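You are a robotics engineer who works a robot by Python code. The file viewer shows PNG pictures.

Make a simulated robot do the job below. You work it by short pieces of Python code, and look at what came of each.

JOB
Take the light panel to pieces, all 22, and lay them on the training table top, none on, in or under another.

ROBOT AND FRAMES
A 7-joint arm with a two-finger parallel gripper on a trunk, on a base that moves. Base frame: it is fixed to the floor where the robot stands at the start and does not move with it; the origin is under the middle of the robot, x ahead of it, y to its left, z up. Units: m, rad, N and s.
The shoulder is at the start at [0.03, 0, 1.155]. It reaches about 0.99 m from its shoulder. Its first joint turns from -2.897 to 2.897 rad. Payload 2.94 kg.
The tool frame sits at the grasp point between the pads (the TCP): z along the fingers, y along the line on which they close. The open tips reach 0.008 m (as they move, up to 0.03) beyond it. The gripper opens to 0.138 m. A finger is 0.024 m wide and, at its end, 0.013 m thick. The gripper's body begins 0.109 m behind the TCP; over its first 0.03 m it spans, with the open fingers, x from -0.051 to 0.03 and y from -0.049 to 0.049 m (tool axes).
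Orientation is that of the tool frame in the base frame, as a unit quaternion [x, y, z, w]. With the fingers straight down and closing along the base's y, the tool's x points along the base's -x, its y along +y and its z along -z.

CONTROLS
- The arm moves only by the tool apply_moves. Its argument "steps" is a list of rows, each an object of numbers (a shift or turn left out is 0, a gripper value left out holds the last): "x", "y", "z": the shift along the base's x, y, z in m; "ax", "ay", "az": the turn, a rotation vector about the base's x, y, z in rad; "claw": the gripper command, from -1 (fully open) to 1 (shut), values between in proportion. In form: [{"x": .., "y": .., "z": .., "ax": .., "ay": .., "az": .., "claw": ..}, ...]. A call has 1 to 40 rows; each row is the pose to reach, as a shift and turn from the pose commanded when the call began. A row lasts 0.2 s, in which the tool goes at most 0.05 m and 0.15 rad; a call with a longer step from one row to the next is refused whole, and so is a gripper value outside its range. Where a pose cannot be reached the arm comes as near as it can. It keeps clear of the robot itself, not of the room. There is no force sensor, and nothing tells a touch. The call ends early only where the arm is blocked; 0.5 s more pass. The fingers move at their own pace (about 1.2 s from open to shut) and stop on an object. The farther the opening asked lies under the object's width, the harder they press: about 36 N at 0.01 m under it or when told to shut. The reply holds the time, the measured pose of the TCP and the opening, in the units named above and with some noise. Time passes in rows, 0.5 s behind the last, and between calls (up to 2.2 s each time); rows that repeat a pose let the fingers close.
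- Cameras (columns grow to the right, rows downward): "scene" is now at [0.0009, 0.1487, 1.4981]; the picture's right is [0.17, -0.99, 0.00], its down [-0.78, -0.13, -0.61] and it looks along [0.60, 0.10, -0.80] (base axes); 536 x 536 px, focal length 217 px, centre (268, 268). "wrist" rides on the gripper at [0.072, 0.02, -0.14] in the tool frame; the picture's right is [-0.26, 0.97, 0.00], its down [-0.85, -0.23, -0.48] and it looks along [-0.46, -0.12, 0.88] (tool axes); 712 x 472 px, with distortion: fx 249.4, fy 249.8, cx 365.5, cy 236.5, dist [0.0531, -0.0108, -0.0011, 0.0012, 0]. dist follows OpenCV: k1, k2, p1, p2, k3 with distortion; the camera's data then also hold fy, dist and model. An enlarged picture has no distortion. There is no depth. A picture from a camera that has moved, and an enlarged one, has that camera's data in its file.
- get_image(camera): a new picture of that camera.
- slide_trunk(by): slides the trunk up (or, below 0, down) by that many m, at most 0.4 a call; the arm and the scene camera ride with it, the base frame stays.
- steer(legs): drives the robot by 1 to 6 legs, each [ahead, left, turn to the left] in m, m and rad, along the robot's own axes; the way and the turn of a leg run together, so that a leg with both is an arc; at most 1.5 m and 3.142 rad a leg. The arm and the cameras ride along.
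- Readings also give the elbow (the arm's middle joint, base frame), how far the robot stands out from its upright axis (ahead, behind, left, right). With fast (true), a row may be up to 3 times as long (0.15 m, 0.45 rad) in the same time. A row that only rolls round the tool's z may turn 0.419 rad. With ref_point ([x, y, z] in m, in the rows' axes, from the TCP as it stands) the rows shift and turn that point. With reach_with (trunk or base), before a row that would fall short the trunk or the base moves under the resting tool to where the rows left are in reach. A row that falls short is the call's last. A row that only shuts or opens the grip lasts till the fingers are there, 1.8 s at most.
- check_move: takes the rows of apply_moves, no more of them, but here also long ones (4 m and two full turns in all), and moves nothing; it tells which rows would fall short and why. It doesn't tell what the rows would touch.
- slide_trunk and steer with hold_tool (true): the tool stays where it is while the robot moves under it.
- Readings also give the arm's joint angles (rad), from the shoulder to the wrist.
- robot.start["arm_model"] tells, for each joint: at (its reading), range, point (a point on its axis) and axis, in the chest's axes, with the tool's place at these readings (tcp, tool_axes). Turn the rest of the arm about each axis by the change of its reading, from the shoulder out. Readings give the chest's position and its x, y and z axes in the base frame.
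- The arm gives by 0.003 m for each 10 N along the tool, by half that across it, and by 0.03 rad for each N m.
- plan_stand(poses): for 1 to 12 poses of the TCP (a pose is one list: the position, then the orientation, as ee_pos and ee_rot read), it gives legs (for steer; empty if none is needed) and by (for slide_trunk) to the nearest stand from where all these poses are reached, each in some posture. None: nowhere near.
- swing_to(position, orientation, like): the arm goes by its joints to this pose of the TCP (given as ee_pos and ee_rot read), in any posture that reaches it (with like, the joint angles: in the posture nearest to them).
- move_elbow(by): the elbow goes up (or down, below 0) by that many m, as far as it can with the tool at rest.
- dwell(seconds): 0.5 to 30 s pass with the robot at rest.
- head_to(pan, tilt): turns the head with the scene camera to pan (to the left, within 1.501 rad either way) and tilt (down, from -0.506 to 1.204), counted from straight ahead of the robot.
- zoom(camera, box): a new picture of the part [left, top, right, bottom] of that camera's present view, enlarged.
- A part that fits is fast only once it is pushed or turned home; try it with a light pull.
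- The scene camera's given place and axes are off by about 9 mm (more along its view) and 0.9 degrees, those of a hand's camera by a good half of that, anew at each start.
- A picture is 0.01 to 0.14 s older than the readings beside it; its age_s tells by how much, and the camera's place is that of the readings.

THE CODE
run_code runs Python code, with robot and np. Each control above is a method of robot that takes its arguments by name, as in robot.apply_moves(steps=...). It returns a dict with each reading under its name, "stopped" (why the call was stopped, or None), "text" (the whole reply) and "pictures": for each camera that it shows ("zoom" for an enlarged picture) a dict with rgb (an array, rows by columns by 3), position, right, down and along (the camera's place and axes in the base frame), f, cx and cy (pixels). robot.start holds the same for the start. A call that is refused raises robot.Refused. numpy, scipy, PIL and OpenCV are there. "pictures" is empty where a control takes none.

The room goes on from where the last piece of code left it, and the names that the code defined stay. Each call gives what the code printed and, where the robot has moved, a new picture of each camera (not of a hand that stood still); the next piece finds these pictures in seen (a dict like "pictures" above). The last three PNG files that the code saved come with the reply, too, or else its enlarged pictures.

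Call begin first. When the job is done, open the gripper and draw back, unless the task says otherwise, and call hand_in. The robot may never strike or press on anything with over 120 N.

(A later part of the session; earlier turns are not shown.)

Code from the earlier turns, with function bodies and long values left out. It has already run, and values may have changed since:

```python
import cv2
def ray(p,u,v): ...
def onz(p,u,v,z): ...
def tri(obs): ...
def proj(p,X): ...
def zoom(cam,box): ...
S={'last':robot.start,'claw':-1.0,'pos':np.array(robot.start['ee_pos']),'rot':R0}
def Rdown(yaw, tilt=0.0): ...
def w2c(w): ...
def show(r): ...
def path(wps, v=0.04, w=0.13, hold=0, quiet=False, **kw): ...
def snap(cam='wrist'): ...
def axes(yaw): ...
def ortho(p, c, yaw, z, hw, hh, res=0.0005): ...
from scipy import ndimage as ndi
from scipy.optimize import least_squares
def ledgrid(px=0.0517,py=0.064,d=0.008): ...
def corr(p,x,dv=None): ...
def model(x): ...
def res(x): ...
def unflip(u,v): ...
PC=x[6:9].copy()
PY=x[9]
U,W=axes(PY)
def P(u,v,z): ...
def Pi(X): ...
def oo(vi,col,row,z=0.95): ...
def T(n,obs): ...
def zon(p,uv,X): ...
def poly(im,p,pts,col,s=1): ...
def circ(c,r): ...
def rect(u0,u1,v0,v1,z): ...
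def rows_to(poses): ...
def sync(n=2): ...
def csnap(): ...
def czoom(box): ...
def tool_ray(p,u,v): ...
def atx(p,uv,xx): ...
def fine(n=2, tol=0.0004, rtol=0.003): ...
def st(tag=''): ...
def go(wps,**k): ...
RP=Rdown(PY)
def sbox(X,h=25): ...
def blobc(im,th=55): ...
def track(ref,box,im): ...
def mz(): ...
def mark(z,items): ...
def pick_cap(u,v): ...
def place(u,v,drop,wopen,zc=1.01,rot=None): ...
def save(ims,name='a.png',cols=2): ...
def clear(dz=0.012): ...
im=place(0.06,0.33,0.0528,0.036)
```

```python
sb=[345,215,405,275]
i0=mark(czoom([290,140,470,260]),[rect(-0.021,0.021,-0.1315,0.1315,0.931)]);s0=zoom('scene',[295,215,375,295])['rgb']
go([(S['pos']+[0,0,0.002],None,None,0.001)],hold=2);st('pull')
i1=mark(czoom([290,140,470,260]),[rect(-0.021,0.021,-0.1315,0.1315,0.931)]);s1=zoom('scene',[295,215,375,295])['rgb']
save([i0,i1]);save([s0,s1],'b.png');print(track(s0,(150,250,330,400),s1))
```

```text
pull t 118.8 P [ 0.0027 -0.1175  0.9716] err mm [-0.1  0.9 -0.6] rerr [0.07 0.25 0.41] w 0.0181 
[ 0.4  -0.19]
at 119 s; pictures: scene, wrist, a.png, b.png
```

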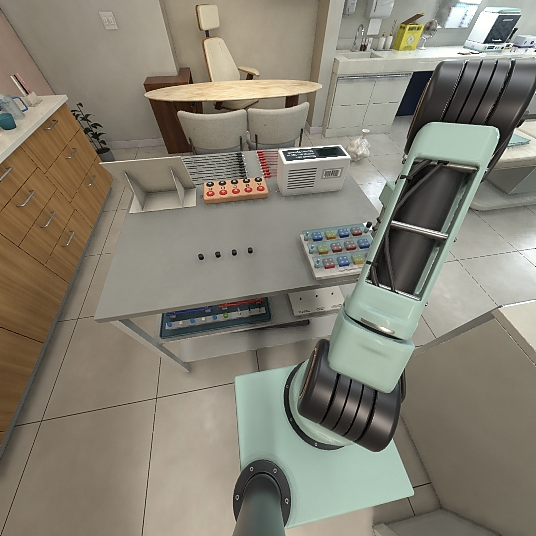

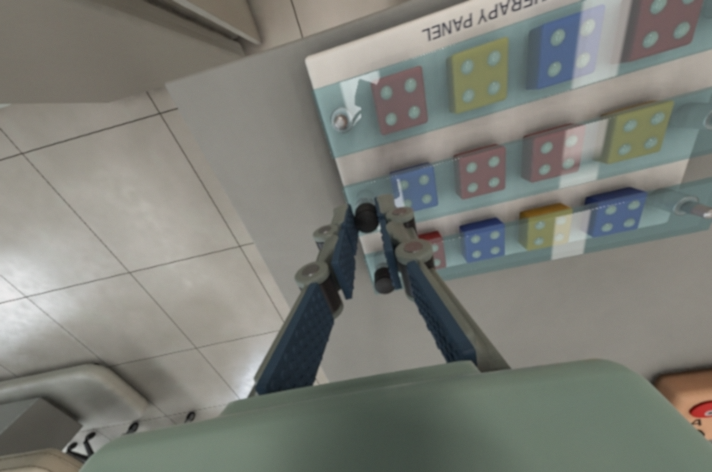

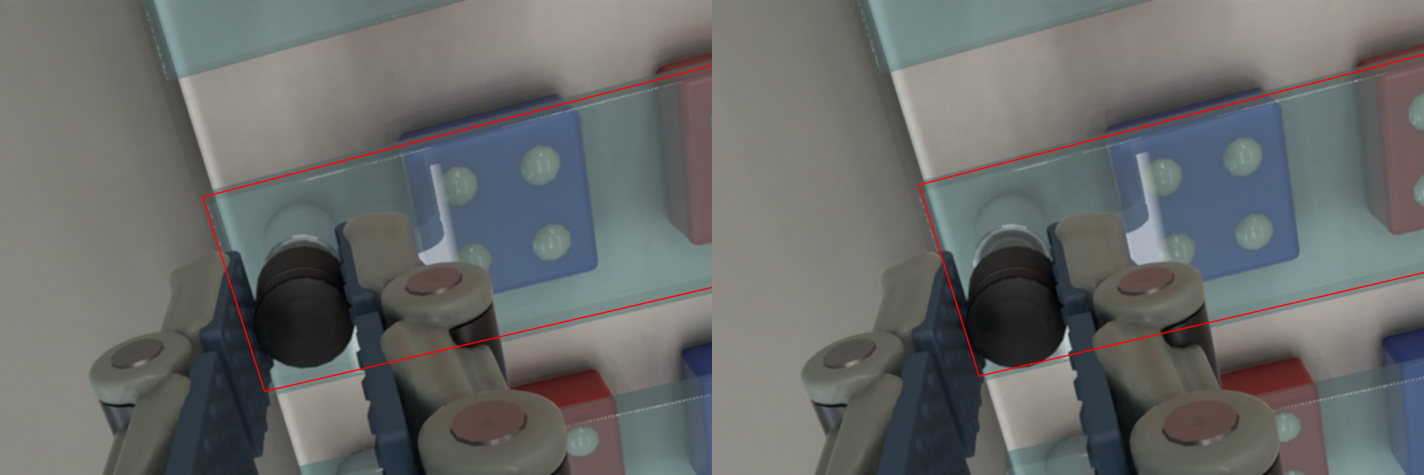

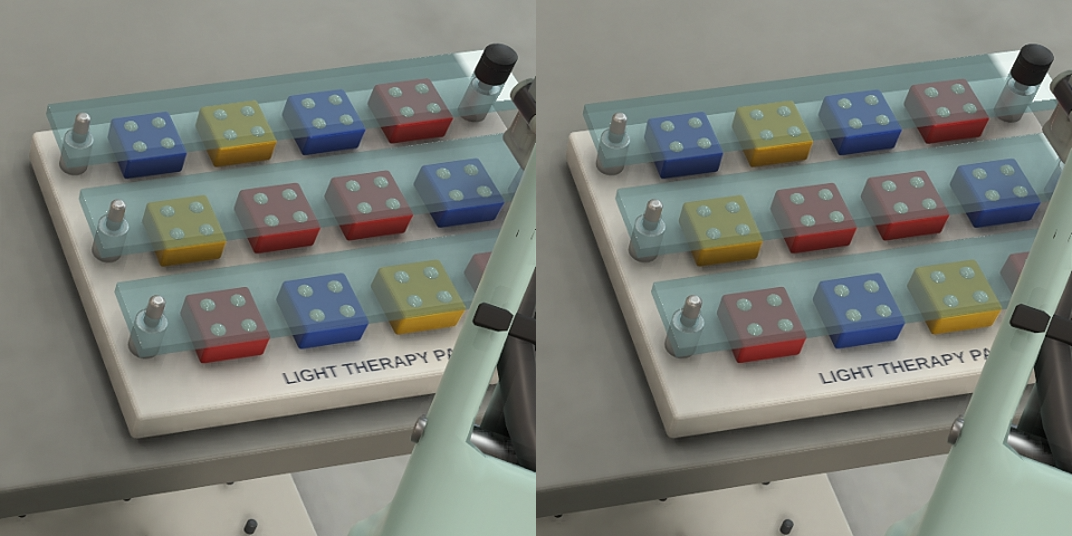

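```python
clear(0.018);S['gz']=0.9660;im=place(0.06,0.27,0.0528,0.036)
save([im],'b.png',1)
def pull(maxlag=0.0045):
    z0=S['pos'][2]
    go([(S['pos']+[0,0,0.005],None,None,0.0015)],hold=2);st('pull')
    n=0
    while mz()-S['gz']<0.0025 and n<2:
        go([(S['pos']+[0,0,0.0015],None,None,0.001)],hold=2);st('pull+');n+=1
    assert mz()-S['gz']>0.0025
def pick_cap(u,v):
    go([(P(*Pi(S['pos'])[:2],1.01),RP,w2c(0.038)),(P(u,v,1.01),RP,None),(P(u,v,0.985),None,None,0.015)],hold=2);st('hover')
    z=czoom([290,140,470,260]);im0=mark(z,[circ(P(u,v,0.947),0.009)])
    e=Pi(S['last']['ee_pos'])-np.array([u,v,0.985])
    uu,vv=u-0.5*e[0],v-0.5*e[1]-0.0003
    go([(P(uu,vv,0.9652),None,None,0.008)],hold=2);st('down')
    go([(None,None,w2c(0.024))]);go([(None,None,w2c(0.013))],hold=2);st('grip')
    S['gz']=mz();assert 0.016<S['last']['gripper_width']<0.020
    pull()
    im1=czoom([290,140,470,260])['rgb']
    go([(S['pos']+[0,0,0.006],None,None,0.003)],hold=1);st('pull2')
    z=czoom([290,140,470,260]);im2=mark(z,[rect(u-0.021,u+0.021,-0.1315,0.1315,0.931)])
    return np.hstack([im0,im1,im2])
save([pick_cap(0.0648,-0.1180)],'a.png',1)
```

```text
over t 123.7 P [0.0583 0.2721 0.9172] err mm [-1.7  2.1  0. ] rerr [0.09 0.13 0.41] w 0.0181 
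set 0.9132 t 124.8 P [0.0585 0.2733 0.9126] err mm [-1.5  3.3  0.2] rerr [0.09 0.13 0.41] w 0.0181 
hover t 130.5 P [ 0.0644 -0.1172  0.9843] err mm [-0.4  0.8 -0.7] rerr [0.09 0.13 0.41] w 0.0379 
down t 131.6 P [ 0.0632 -0.1172  0.9646] err mm [-1.8  1.5 -0.6] rerr [0.09 0.13 0.41] w 0.0379 
grip t 133.2 P [ 0.0632 -0.1177  0.9645] err mm [-1.8  1.  -0.7] rerr [0.09 0.13 0.41] w 0.0179 
pull t 134.5 P [ 0.0644 -0.1172  0.9704] err mm [-0.6  1.6  0.2] rerr [0.09 0.13 0.41] w 0.0179 
pull2 t 135.2 P [ 0.064  -0.1183  0.9762] err mm [-1.   0.4  0. ] rerr [0.09 0.13 0.41] w 0.0179
at 135 s; pictures: scene, wrist, b.png, a.png
```

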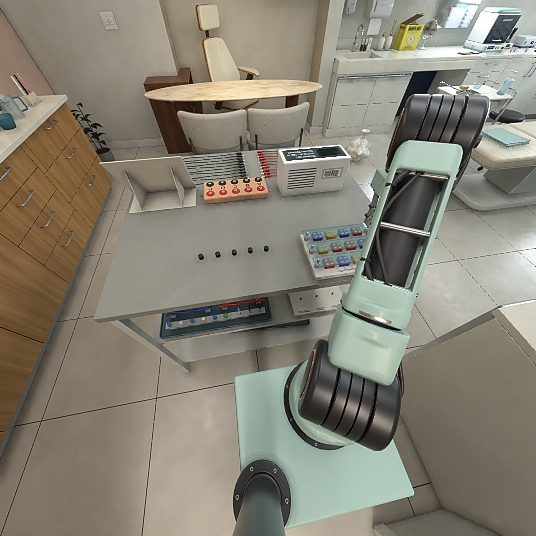

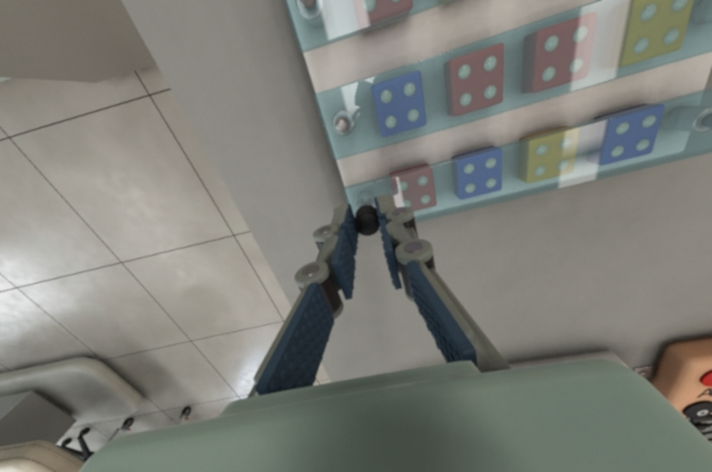

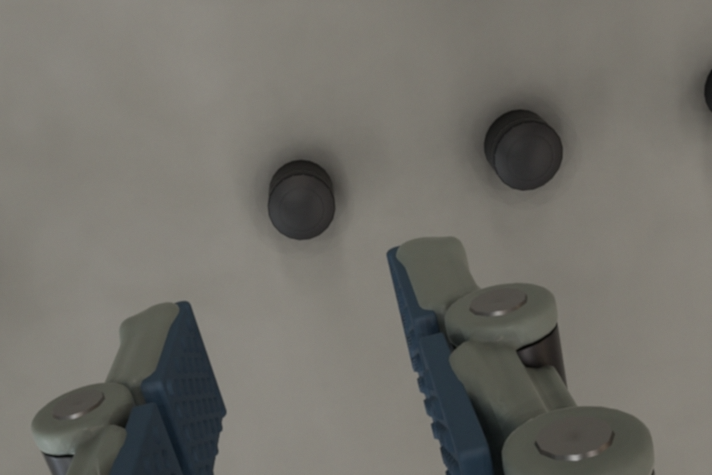

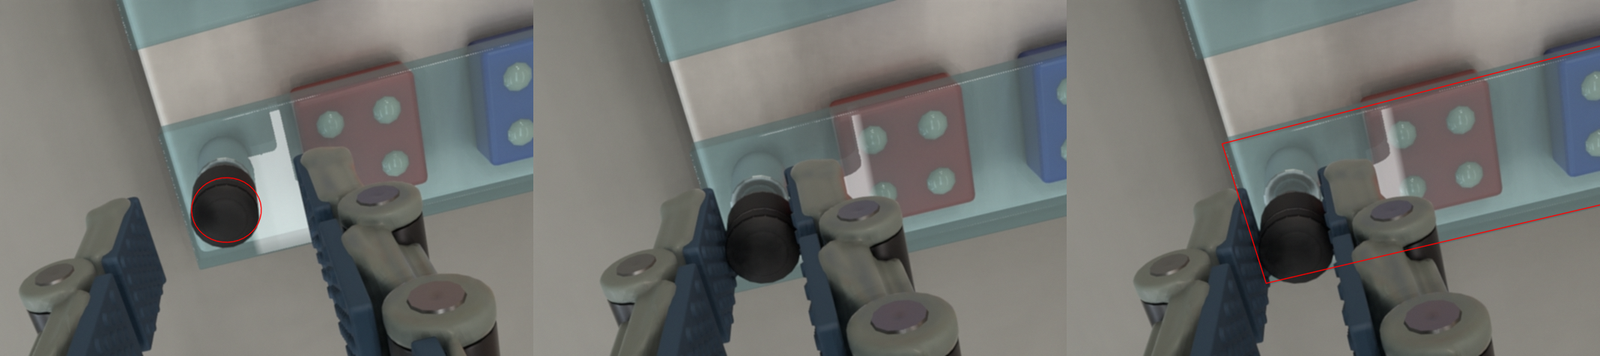

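```python
clear();im=place(0.06,0.21,0.0530,0.036)
RS=Rdown(PY+90)
def gridimg(p,z=None):
    o=ortho(p,PC,PY,PC[2] if z is None else z,0.17,0.12).copy()
    return o
def ledfit(p,ks=range(48),plot=True):
    o=gridimg(p);g=o[...,1].astype('f');dg=ndi.gaussian_filter(g,3)-ndi.gaussian_filter(g,6)
    G=ledgrid(0.0518,0.0639,0.008);rr=(0.12-G[:,0])/0.0005;cc=(0.17-G[:,1])/0.0005;D=[]
    for k in ks:
        r_,c_=int(round(rr[k])),int(round(cc[k]));w=dg[r_-8:r_+9,c_-8:c_+9]
        cv2.circle(o,(c_,r_),1,(255,0,0),-1)
        a,b=np.unravel_index(w.argmax(),w.shape)
        if a in(0,16) or b in(0,16) or w.max()<3: continue
        r_+=a-8;c_+=b-8
        ring=np.array([dg[int(round(r_+9*np.sin(t))),int(round(c_+9*np.cos(t)))] for t in np.arange(0,6.28,0.5)])
        if ring.max()>0.25*w.max():continue
        cy,cx=ndi.center_of_mass(np.clip(dg[r_-5:r_+6,c_-5:c_+6]-0.4*w.max(),0,None))
        D.append([*G[k],0.12-(r_-5+cy)*0.0005,0.17-(c_-5+cx)*0.0005])
    D=np.array(D)
    f=lambda x:(np.c_[D[:,0]+x[0]-x[2]*D[:,1],D[:,1]+x[1]+x[2]*D[:,0]]-D[:,2:]).ravel()/0.0004
    s=least_squares(f,np.zeros(3),loss='soft_l1',x_scale=0.001)
    print('n',len(D),'du,dv mm',s.x[:2]*1000,'dyaw',np.degrees(s.x[2]))
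    return s.x,o
go([(P(0,0.0,1.04),RP,w2c(0.12))],hold=2);x1,o1=ledfit(csnap())
go([(P(0,0.0,1.04),RS,None)],hold=2);x2,o2=ledfit(csnap())
save([o1,o2]);save([im],'b.png',1)
```

```text
over t 139.8 P [0.0579 0.2113 0.9165] err mm [-2.1  1.3  1. ] rerr [0.09 0.13 0.41] w 0.0179 
set 0.9115 t 140.9 P [0.0588 0.2114 0.9112] err mm [-1.2  1.4  1.2] rerr [0.09 0.13 0.41] w 0.0179 
n 35 du,dv mm [ 0.2227 -0.6699] dyaw -0.06054698623413607
n 36 du,dv mm [ 0.5067 -0.9823] dyaw 0.002515594092144424
at 149 s; pictures: scene, wrist, a.png, b.png
```

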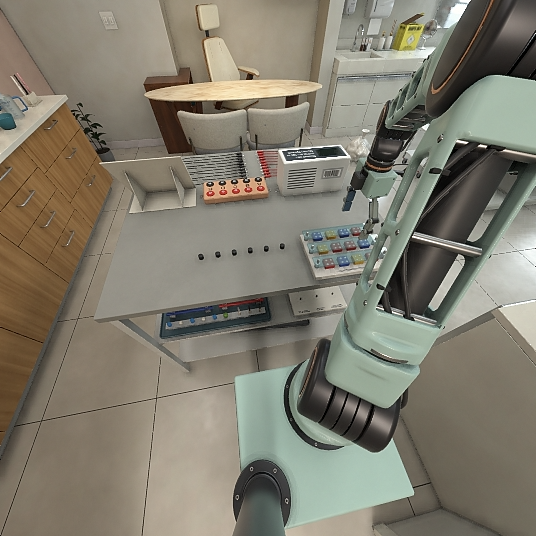

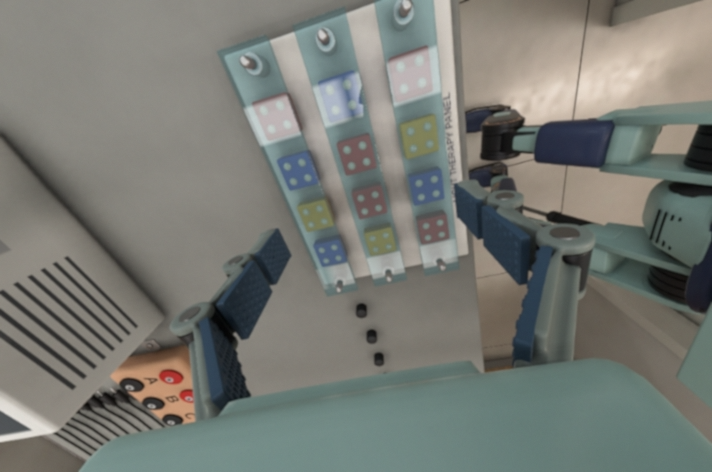

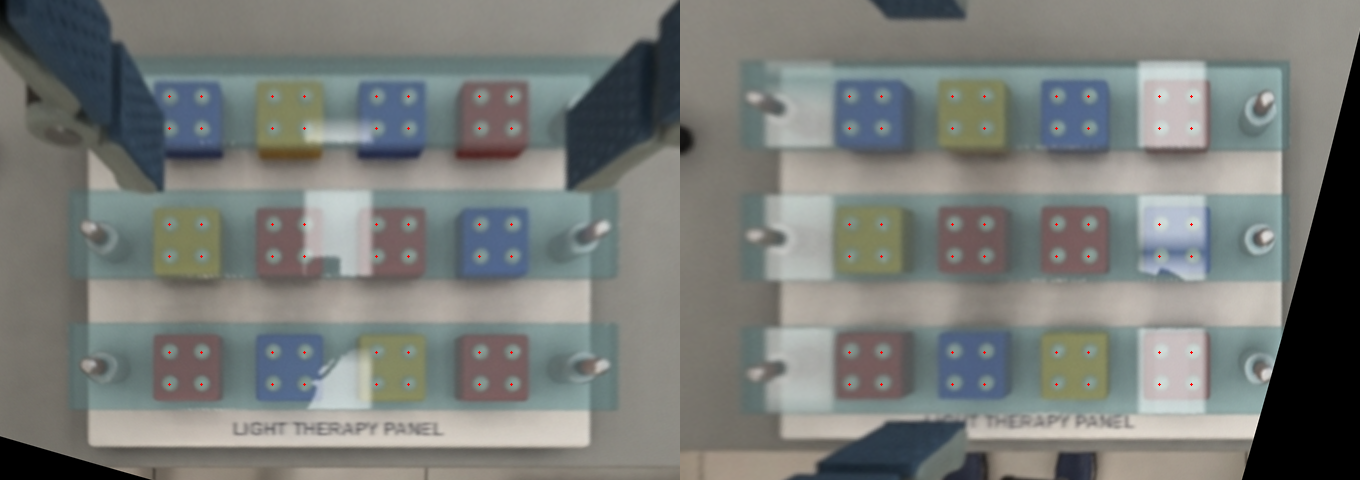

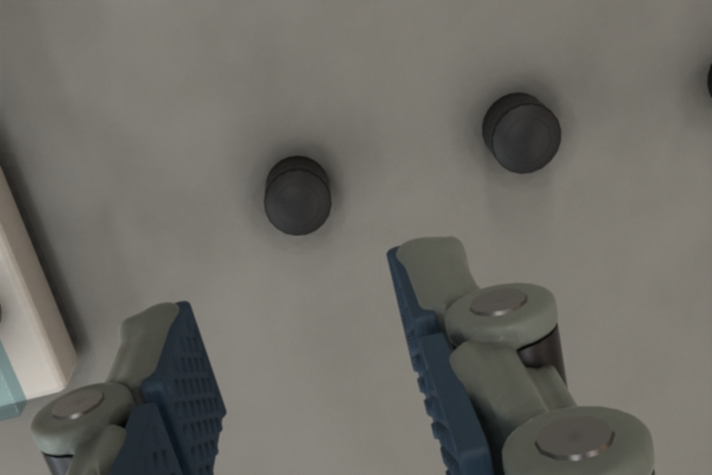

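```python
PC=PC+0.0004*U-0.0007*W
RS=Rdown(PY+90-0.4)
def hover_strip(u):
    go([(P(*Pi(S['pos'])[:2],1.01),RS,w2c(0.051)),(P(u,0,1.01),RS,None),(P(u,0,0.972),None,None,0.012)],hold=2);st('hover')
    z=czoom([270,120,490,280]);return mark(z,[rect(u-0.021,u+0.021,-0.1315,0.1315,0.931)])
save([hover_strip(-0.0639)],'a.png',1);print(S['last']['joint angles'])
```

```text
hover t 150.7 P [-0.0653  0.0006  0.9707] err mm [-1.4  0.6 -1.3] rerr [-0.09  0.06  0.24] w 0.0504 
[0.67, 0.438, 0.115, 1.929, -0.072, 0.78, -2.082]
at 151 s; pictures: scene, wrist, a.png
```

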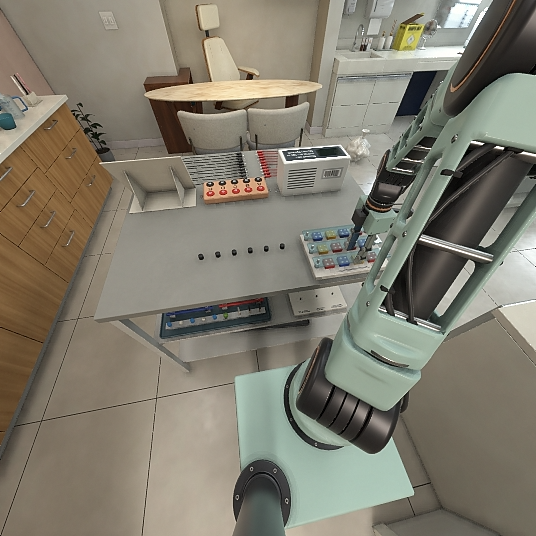

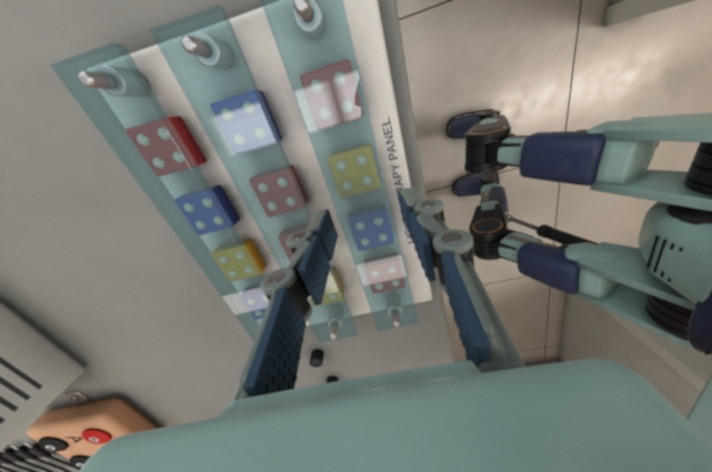

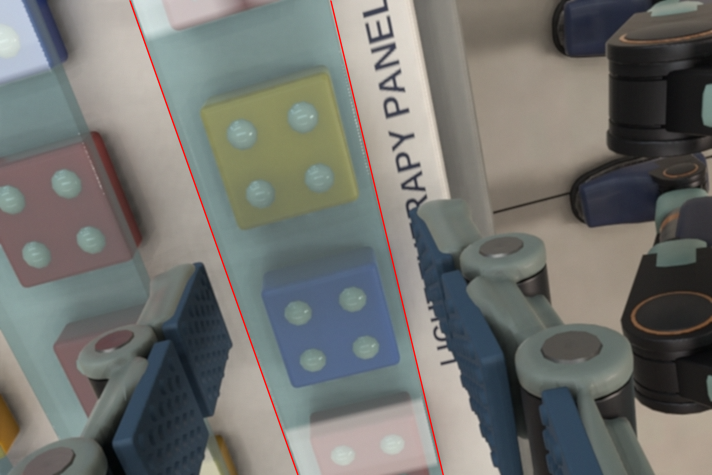

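```python
def seek(X,n=3,tol=0.0007,gain=0.7):
    for i in range(n):
        e=np.array(X)-np.array(S['last']['ee_pos'])
        if np.abs(e).max()<tol: break
        assert np.linalg.norm(e)<0.006,e
        go([(S['pos']+gain*e,None,None)],hold=1)
def grip_strip(u):
    e=Pi(S['last']['ee_pos'])-Pi(S['pos'])
    go([(P(u+0.0008-0.6*e[0],0-0.6*e[1],0.9545),None,None,0.005)],hold=2);st('down')
    seek(P(u+0.0008,0,0.9543));st('seek')
    i0=czoom([270,120,490,280])['rgb']
    go([(None,None,w2c(0.045))]);go([(None,None,w2c(0.035))],hold=2);st('grip')
    S['gz']=mz();assert 0.038<S['last']['gripper_width']<0.044
    p0=csnap()
    go([(S['pos']+[0,0,0.005],None,None,0.0015)],hold=2);st('pull')
    return i0,p0
i0,p0=grip_strip(-0.0639)
s1=zoom('scene',[295,205,395,295])['rgb']
save([i0,czoom([270,120,490,280])['rgb']]);save([s1],'b.png',1)
```

```text
down t 151.9 P [-0.0632  0.0002  0.9541] err mm [-0.9  0.6 -0.4] rerr [-0.09  0.06  0.24] w 0.0504 
seek t 151.9 P [-0.0632  0.0002  0.9541] err mm [-0.9  0.6 -0.4] rerr [-0.09  0.06  0.24] w 0.0504 
grip t 153.5 P [-0.0632  0.0002  0.9541] err mm [-0.9  0.6 -0.4] rerr [-0.09  0.06  0.24] w 0.042 
pull t 154.8 P [-0.0631 -0.0002  0.9591] err mm [-0.9  0.1 -0.4] rerr [-0.09  0.06  0.24] w 0.042
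at 155 s; pictures: scene, wrist, a.png, b.png
```

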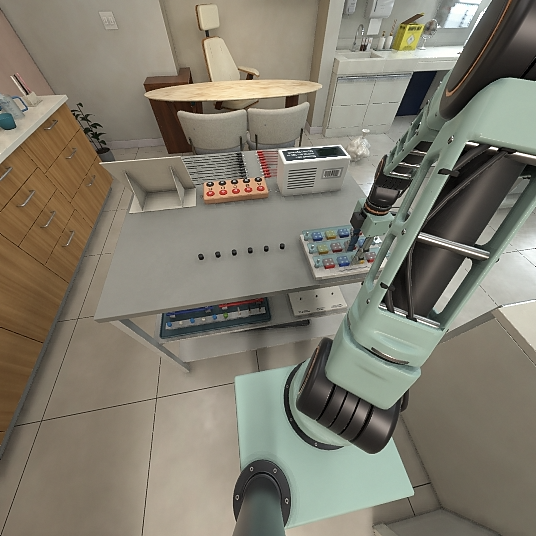

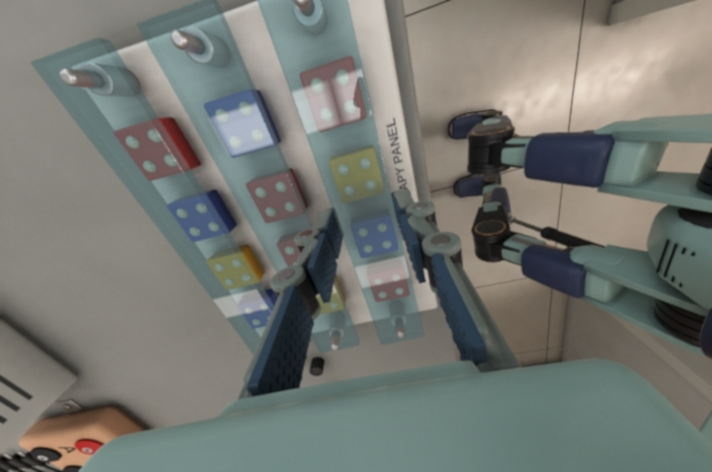

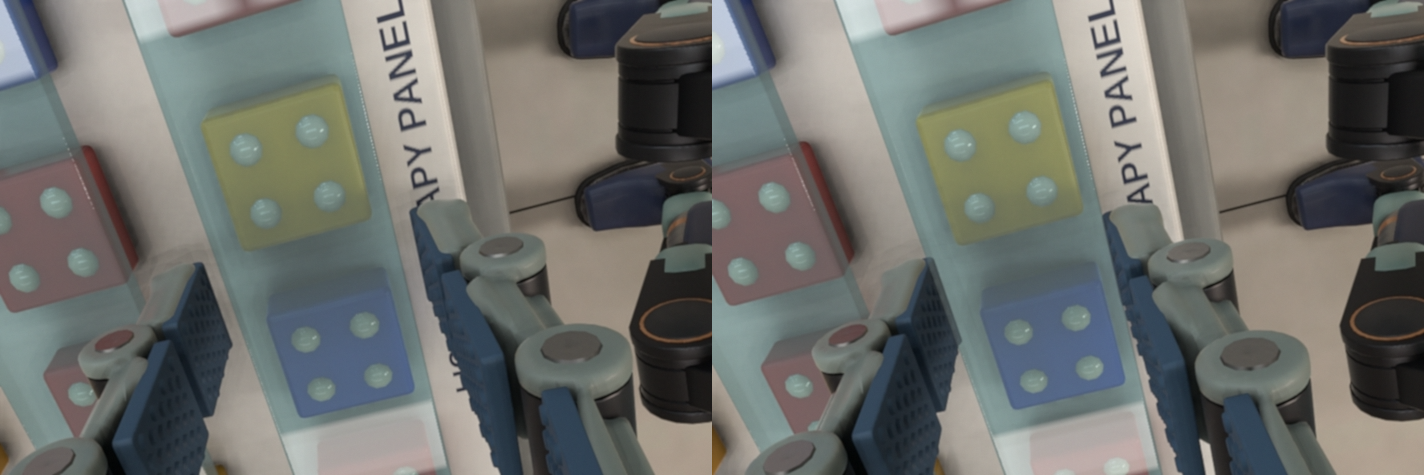

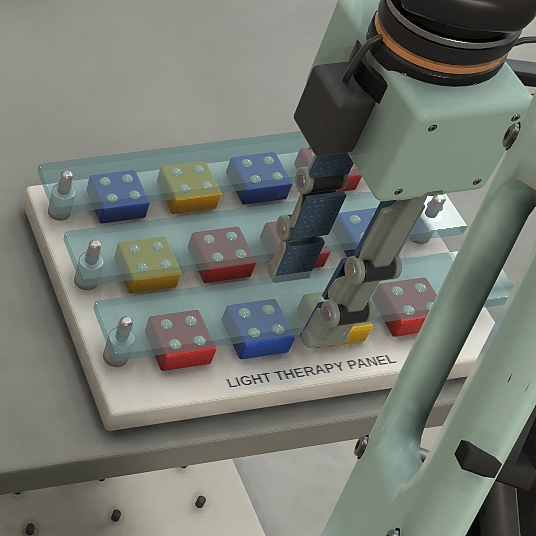

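```python
go([(S['pos']+[0,0,0.010],None,None,0.002)],hold=1);st('lift')
s0=zoom('scene',[295,205,395,295])['rgb']
go([(S['pos']+[0,0,0.018],None,None,0.003)],hold=1);st('lift')
s1=zoom('scene',[295,205,395,295])['rgb']
save([s0,s1],'b.png')
```

```text
lift t 156.1 P [-0.0625  0.0012  0.9682] err mm [-0.2  1.6 -1.3] rerr [-0.09  0.06  0.24] w 0.042 
lift t 157.6 P [-0.0643  0.0001  0.9868] err mm [-2.1  0.4 -0.7] rerr [-0.09  0.06  0.24] w 0.042
at 158 s; pictures: scene, wrist, b.png
```

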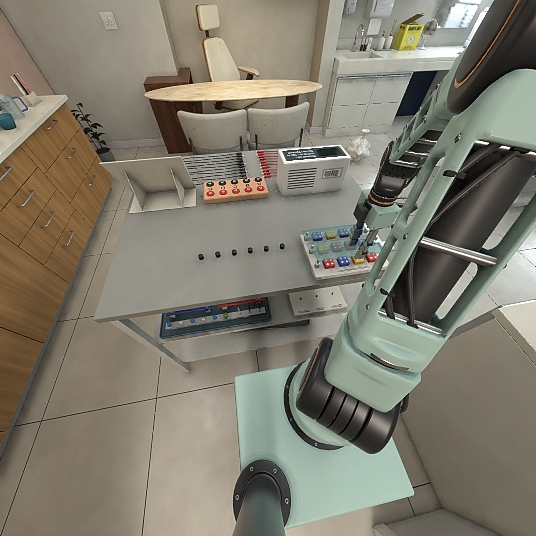

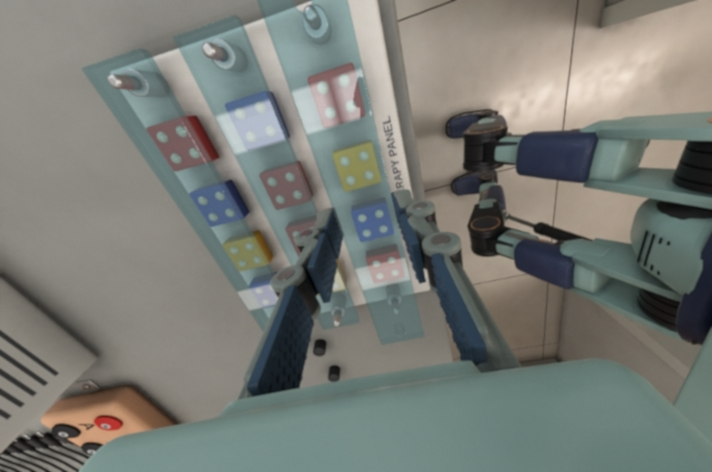

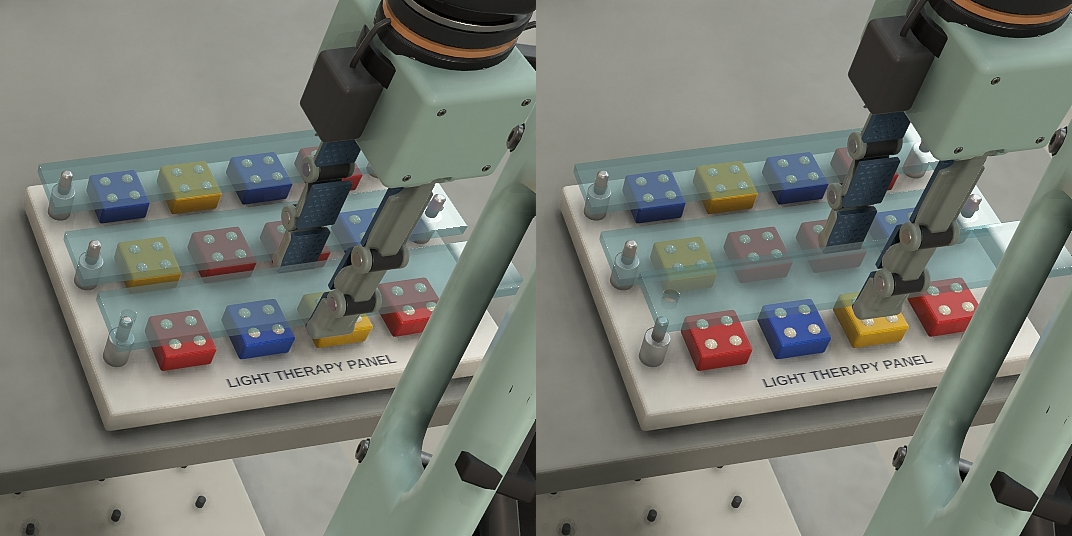

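```python
print(robot.check_move(steps=rows_to([(P(0.21,0.33,1.01),RS),(P(0.21,0.33,0.91),RS),(P(0.155,0.02,1.01),RS),(P(0.155,0.02,0.91),RS)]))['text'])
def carry(u,v,zt,zc=1.01,sp=0.03):
    w0=S['last']['gripper_width']
    go([(P(*Pi(S['pos'])[:2],zc),None,None,0.015),(P(u,v,zc),None,None,sp),(P(u,v,zt+0.02),None,None,0.02),(P(u,v,zt+0.004),None,None,0.006)],hold=2);st('over')
    assert abs(S['last']['gripper_width']-w0)<0.002
carry(0.21,0.33,0.9095)
for z in(0.911,0.9095,0.908):
    go([(P(0.21,0.33,z),None,None,0.002)],hold=2);st(z)
save([czoom([270,0,490,350])['rgb']],'a.png',1)
```

```text
every row is in reach
over t 163.1 P [0.2083 0.3307 0.9129] err mm [-1.7  0.7 -0.6] rerr [ 0.19 -0.13  0.31] w 0.042 
0.911 t 164.0 P [0.2084 0.3305 0.9102] err mm [-1.6  0.5 -0.8] rerr [ 0.19 -0.13  0.31] w 0.042 
0.9095 t 164.7 P [0.2084 0.3305 0.91  ] err mm [-1.6  0.5  0.5] rerr [ 0.19 -0.13  0.31] w 0.042 
0.908 t 165.4 P [0.2085 0.3304 0.9099] err mm [-1.5  0.4  1.9] rerr [ 0.09 -0.06  0.31] w 0.042
at 165 s; pictures: scene, wrist, a.png
```

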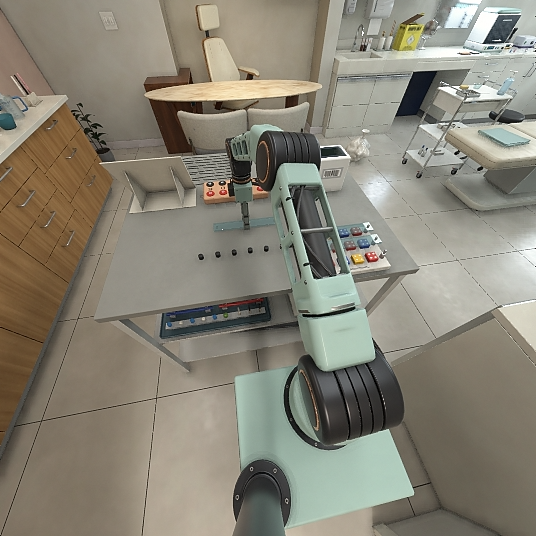

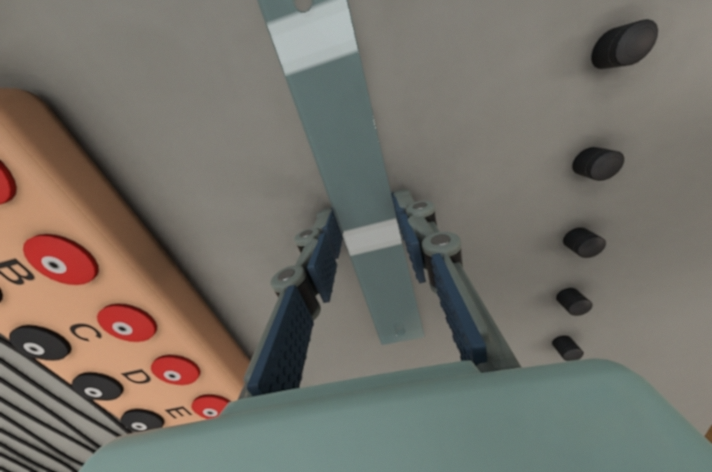

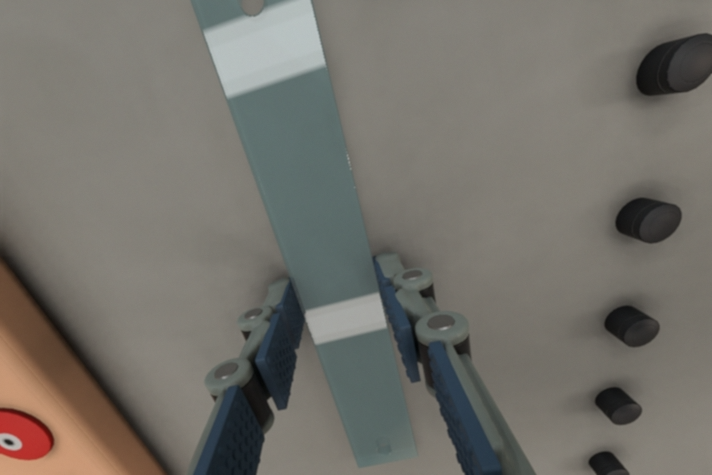

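```python
go([(P(0.21,0.33,0.9108),None,None,0.003)],hold=1);st()
go([(None,None,w2c(0.054))],hold=1)
go([(S['pos']+[0,0,0.02],None,None,0.008),(P(0.21,0.33,1.01),None,None)],hold=1)
save([czoom([230,0,530,350])['rgb'],hover_strip(0.0)],'a.png')
```

```text
t 165.9 P [0.2068 0.332  0.9099] err mm [-3.2  2.  -0.9] rerr [ 0.03 -0.16  0.31] w 0.042 
hover t 172.1 P [-0.0011  0.0024  0.9731] err mm [-1.1  2.4  1.1] rerr [-0.06 -0.09  0.24] w 0.0512
at 172 s; pictures: scene, wrist, a.png
```

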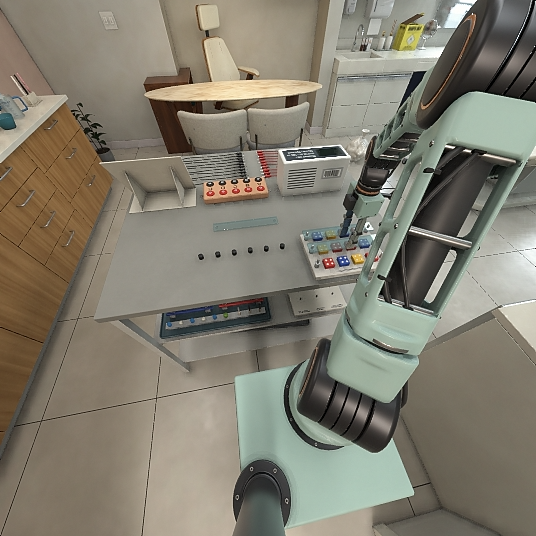

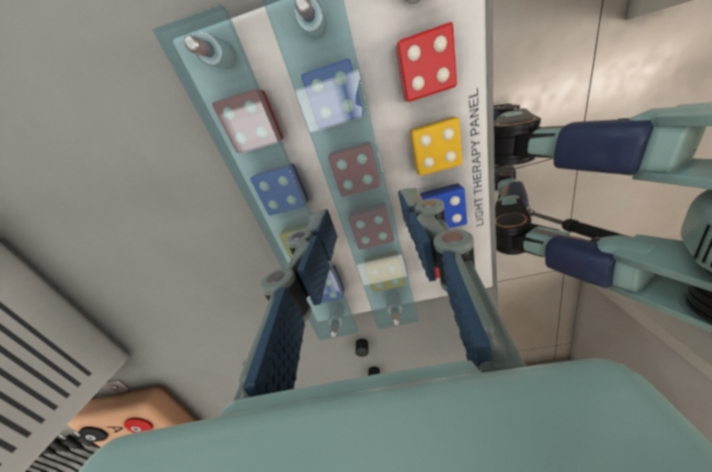

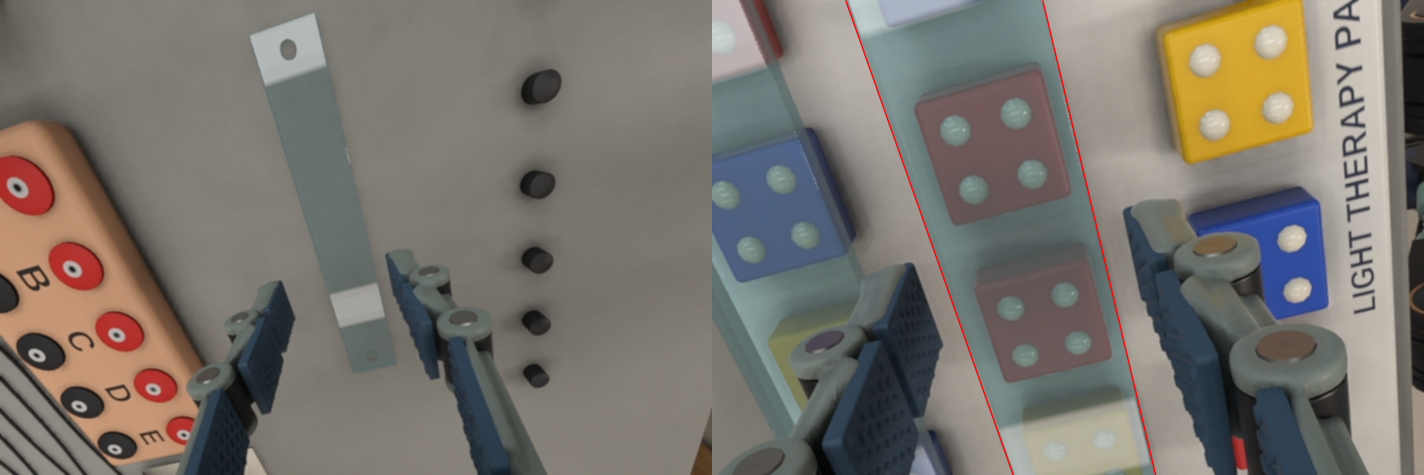

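```python
def grip_strip(u,zg=0.9550):
    e=Pi(S['last']['ee_pos'])-Pi(S['pos'])
    go([(P(u+0.0008-0.6*e[0],0-0.6*e[1],zg+0.0003),None,None,0.005)],hold=2);st('down')
    seek(P(u+0.0008,0,zg));st('seek')
    go([(None,None,w2c(0.045))]);go([(None,None,w2c(0.035))],hold=2);st('grip')
    S['gz']=mz();assert 0.038<S['last']['gripper_width']<0.044
    go([(S['pos']+[0,0,0.005],None,None,0.0015)],hold=2);st('pull')
    assert mz()-S['gz']>0.002
    go([(S['pos']+[0,0,0.010],None,None,0.002)],hold=1);st('lift')
    s0=zoom('scene',[295,205,395,295])['rgb']
    assert abs(mz()-S['pos'][2])<0.003 and S['last']['gripper_width']>0.04
    go([(S['pos']+[0,0,0.018],None,None,0.003)],hold=1);st('lift')
    s1=zoom('scene',[295,205,395,295])['rgb']
    save([s0,s1],'b.png')
grip_strip(0.0)
```

```text
down t 173.3 P [ 0.0003 -0.0002  0.957 ] err mm [-1.1  1.3  1.7] rerr [-0.06 -0.09  0.24] w 0.0512 
seek t 173.8 P [ 0.0003 -0.0004  0.9543] err mm [-1.5  1.   0.4] rerr [-0.06 -0.09  0.24] w 0.0512 
grip t 175.4 P [ 0.0005 -0.0006  0.9539] err mm [-1.3  0.8  0. ] rerr [-0.16 -0.03  0.24] w 0.0419 
pull t 176.7 P [0.0021 0.0021 0.9583] err mm [ 0.3  3.4 -0.6] rerr [-0.06 -0.09  0.24] w 0.0419 
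lift t 178.1 P [ 0.0009 -0.0006  0.9689] err mm [-0.9  0.7  0. ] rerr [-0.06 -0.09  0.24] w 0.0419 
lift t 179.7 P [-0.0011 -0.0013  0.9866] err mm [-2.9  0.  -0.3] rerr [-0.06 -0.09  0.24] w 0.0419
at 180 s; pictures: scene, wrist, b.png
```

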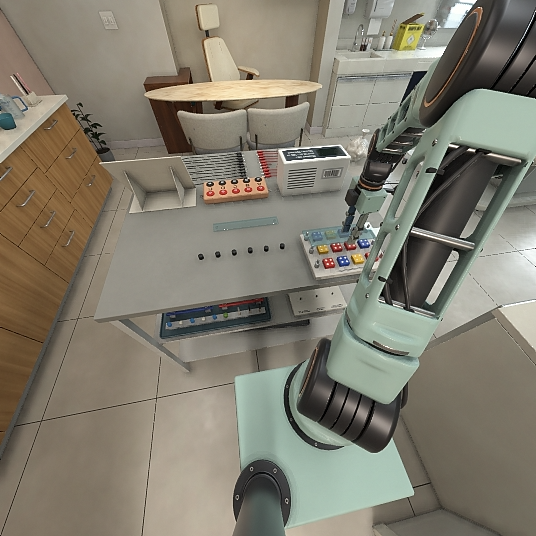

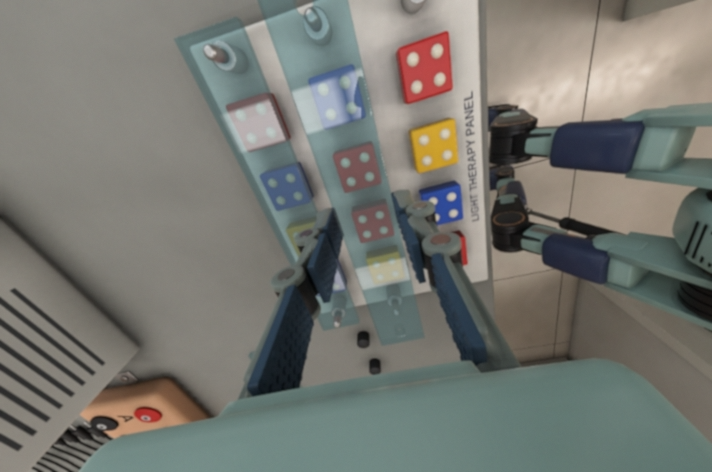

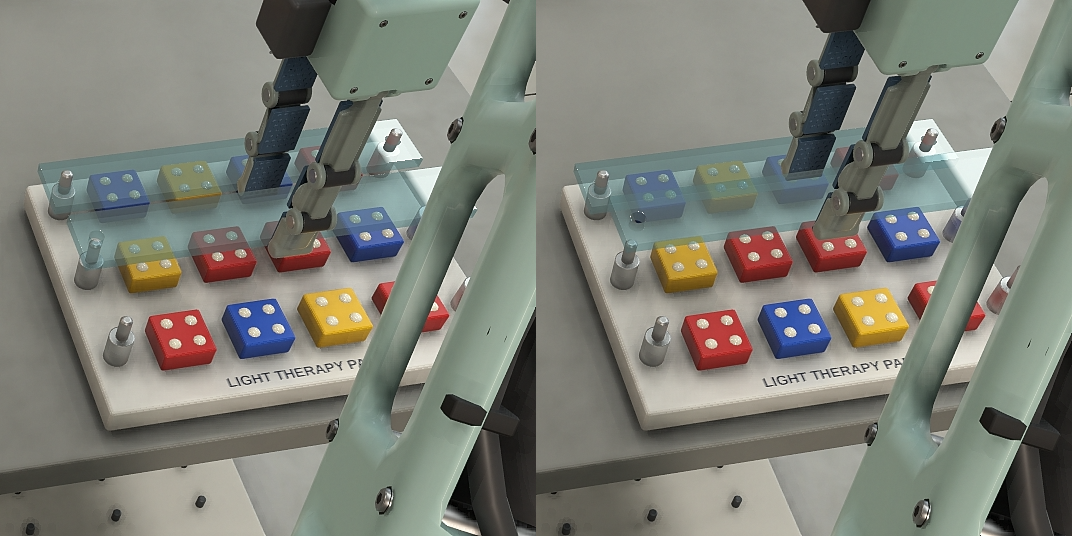

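```python
def lay_strip(u,v):
    carry(u,v,0.9095)
    ez=mz()-S['pos'][2]
    go([(P(u,v,0.9100-0.7*ez),None,None,0.002)],hold=2);st('set')
    if mz()>0.9112: go([(S['pos']-[0,0,0.0012],None,None,0.002)],hold=2);st('set2')
    go([(None,None,w2c(0.054))],hold=1)
    go([(S['pos']+[0,0,0.02],None,None,0.008),(P(u,v,1.01),None,None)],hold=1)
    return czoom([230,0,530,350])['rgb']
im=lay_strip(0.134,0.33)
save([im,hover_strip(0.0639)],'a.png')
```

```text
over t 184.6 P [0.1333 0.3308 0.9128] err mm [-0.7  0.8 -0.7] rerr [-0.06 -0.09  0.24] w 0.0419 
set t 185.5 P [0.1329 0.3308 0.9095] err mm [-1.1  0.8 -1. ] rerr [-0.16 -0.03  0.24] w 0.0419 
hover t 191.3 P [0.0645 0.0013 0.9702] err mm [ 0.6  1.3 -1.8] rerr [-0.09  0.06  0.24] w 0.0511
at 191 s; pictures: scene, wrist, a.png
```

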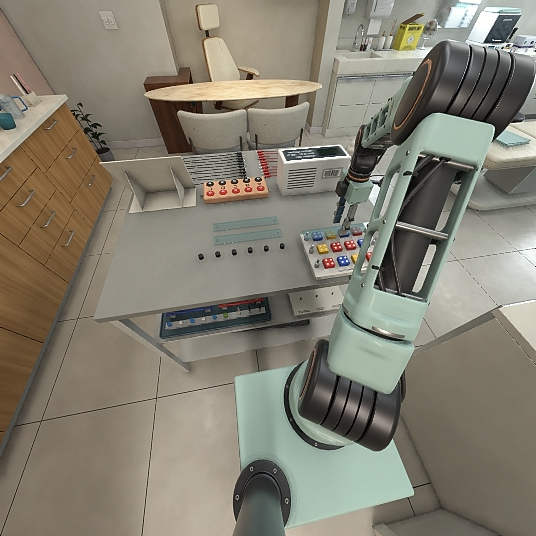

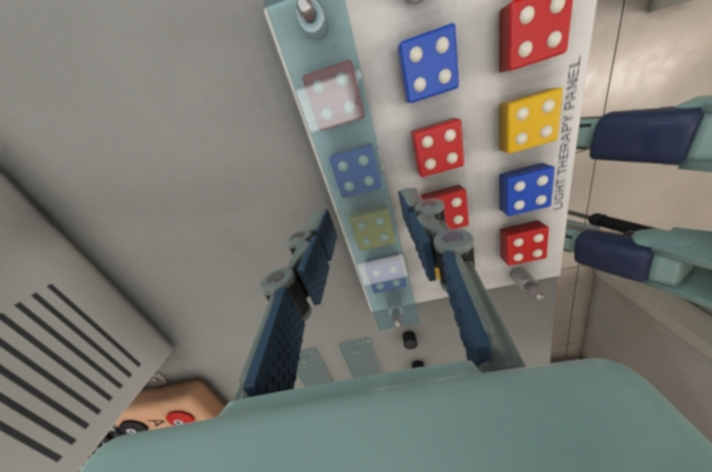

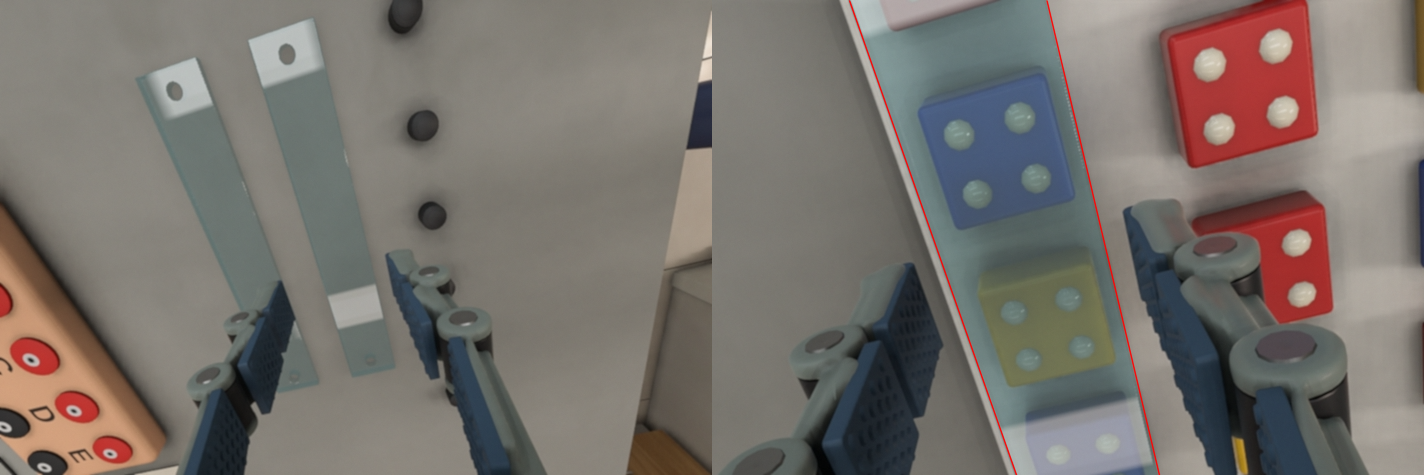

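```python
grip_strip(0.0639)
```

```text
down t 192.6 P [ 0.0631 -0.0012  0.9541] err mm [-1.3 -0.4 -1.2] rerr [-0.09  0.06  0.24] w 0.0511 
seek t 193.2 P [0.0645 0.0008 0.9552] err mm [-1.   0.7 -0.7] rerr [-0.06 -0.09  0.24] w 0.0511 
grip t 194.7 P [0.0645 0.0008 0.9551] err mm [-1.   0.7 -0.8] rerr [-0.09  0.06  0.24] w 0.0419 
pull t 196.0 P [0.0638 0.0003 0.9606] err mm [-1.7  0.3 -0.3] rerr [-0.06 -0.09  0.24] w 0.0419 
lift t 197.3 P [0.0652 0.0006 0.9698] err mm [-0.3  0.6 -1.1] rerr [-0.09  0.06  0.24] w 0.0419 
lift t 199.1 P [0.0646 0.0015 0.9892] err mm [-0.9  1.4  0.3] rerr [-0.06 -0.09  0.24] w 0.0419
at 199 s; pictures: scene, wrist, b.png
```

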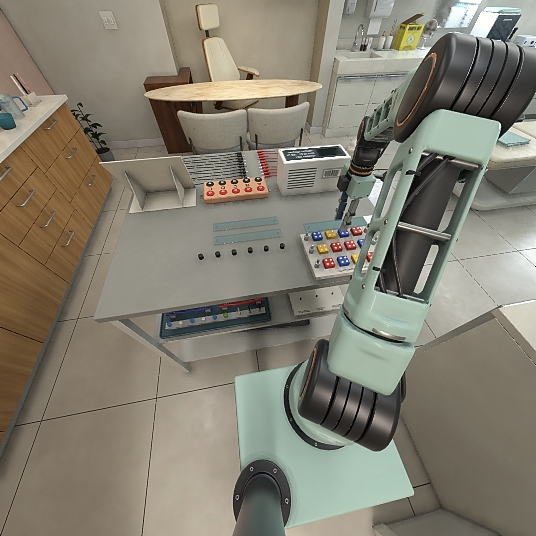

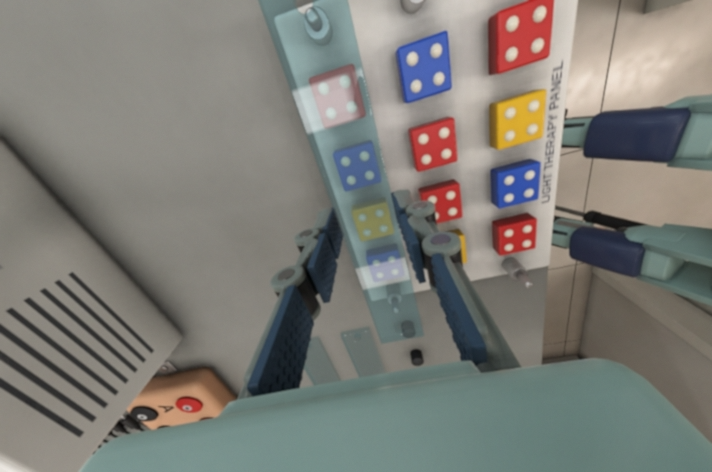

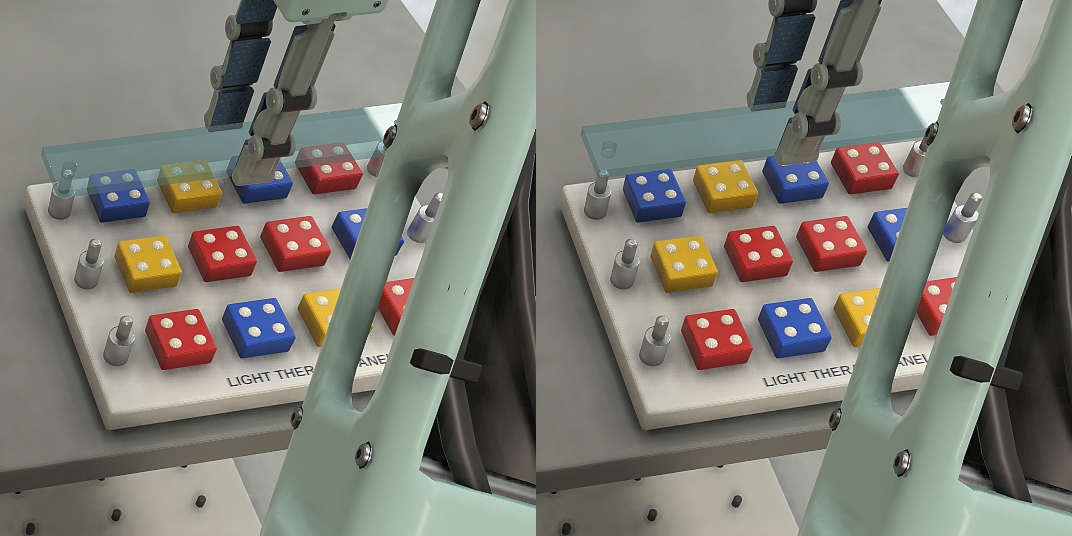

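```python
im=lay_strip(0.16,0.02)
def MU(i): return (i-1)*0.0639
def MV(j): return (1.5-j)*0.0518
def hover_mod(i,j):
    u,v=MU(i),MV(j)
    go([(P(*Pi(S['pos'])[:2],1.01),RS,w2c(0.047)),(P(u,v,1.01),RS,None),(P(u,v,0.965),None,None,0.015)],hold=2);st('hover')
    z=czoom([290,140,470,260]);return mark(z,[rect(u-0.017,u+0.017,v-0.017,v+0.017,0.919)])
save([im,hover_mod(0,0)],'a.png')
```

```text
over t 202.4 P [0.1594 0.0207 0.9136] err mm [-0.6  0.7  0.1] rerr [-0.09  0.06  0.24] w 0.0419 
set t 203.3 P [0.1599 0.0201 0.9107] err mm [-0.1  0.1  0.8] rerr [-0.06 -0.09  0.24] w 0.0419 
hover t 208.8 P [-0.0642  0.0793  0.9642] err mm [-0.3  1.6 -0.8] rerr [-0.09  0.06  0.31] w 0.047
at 209 s; pictures: scene, wrist, a.png
```

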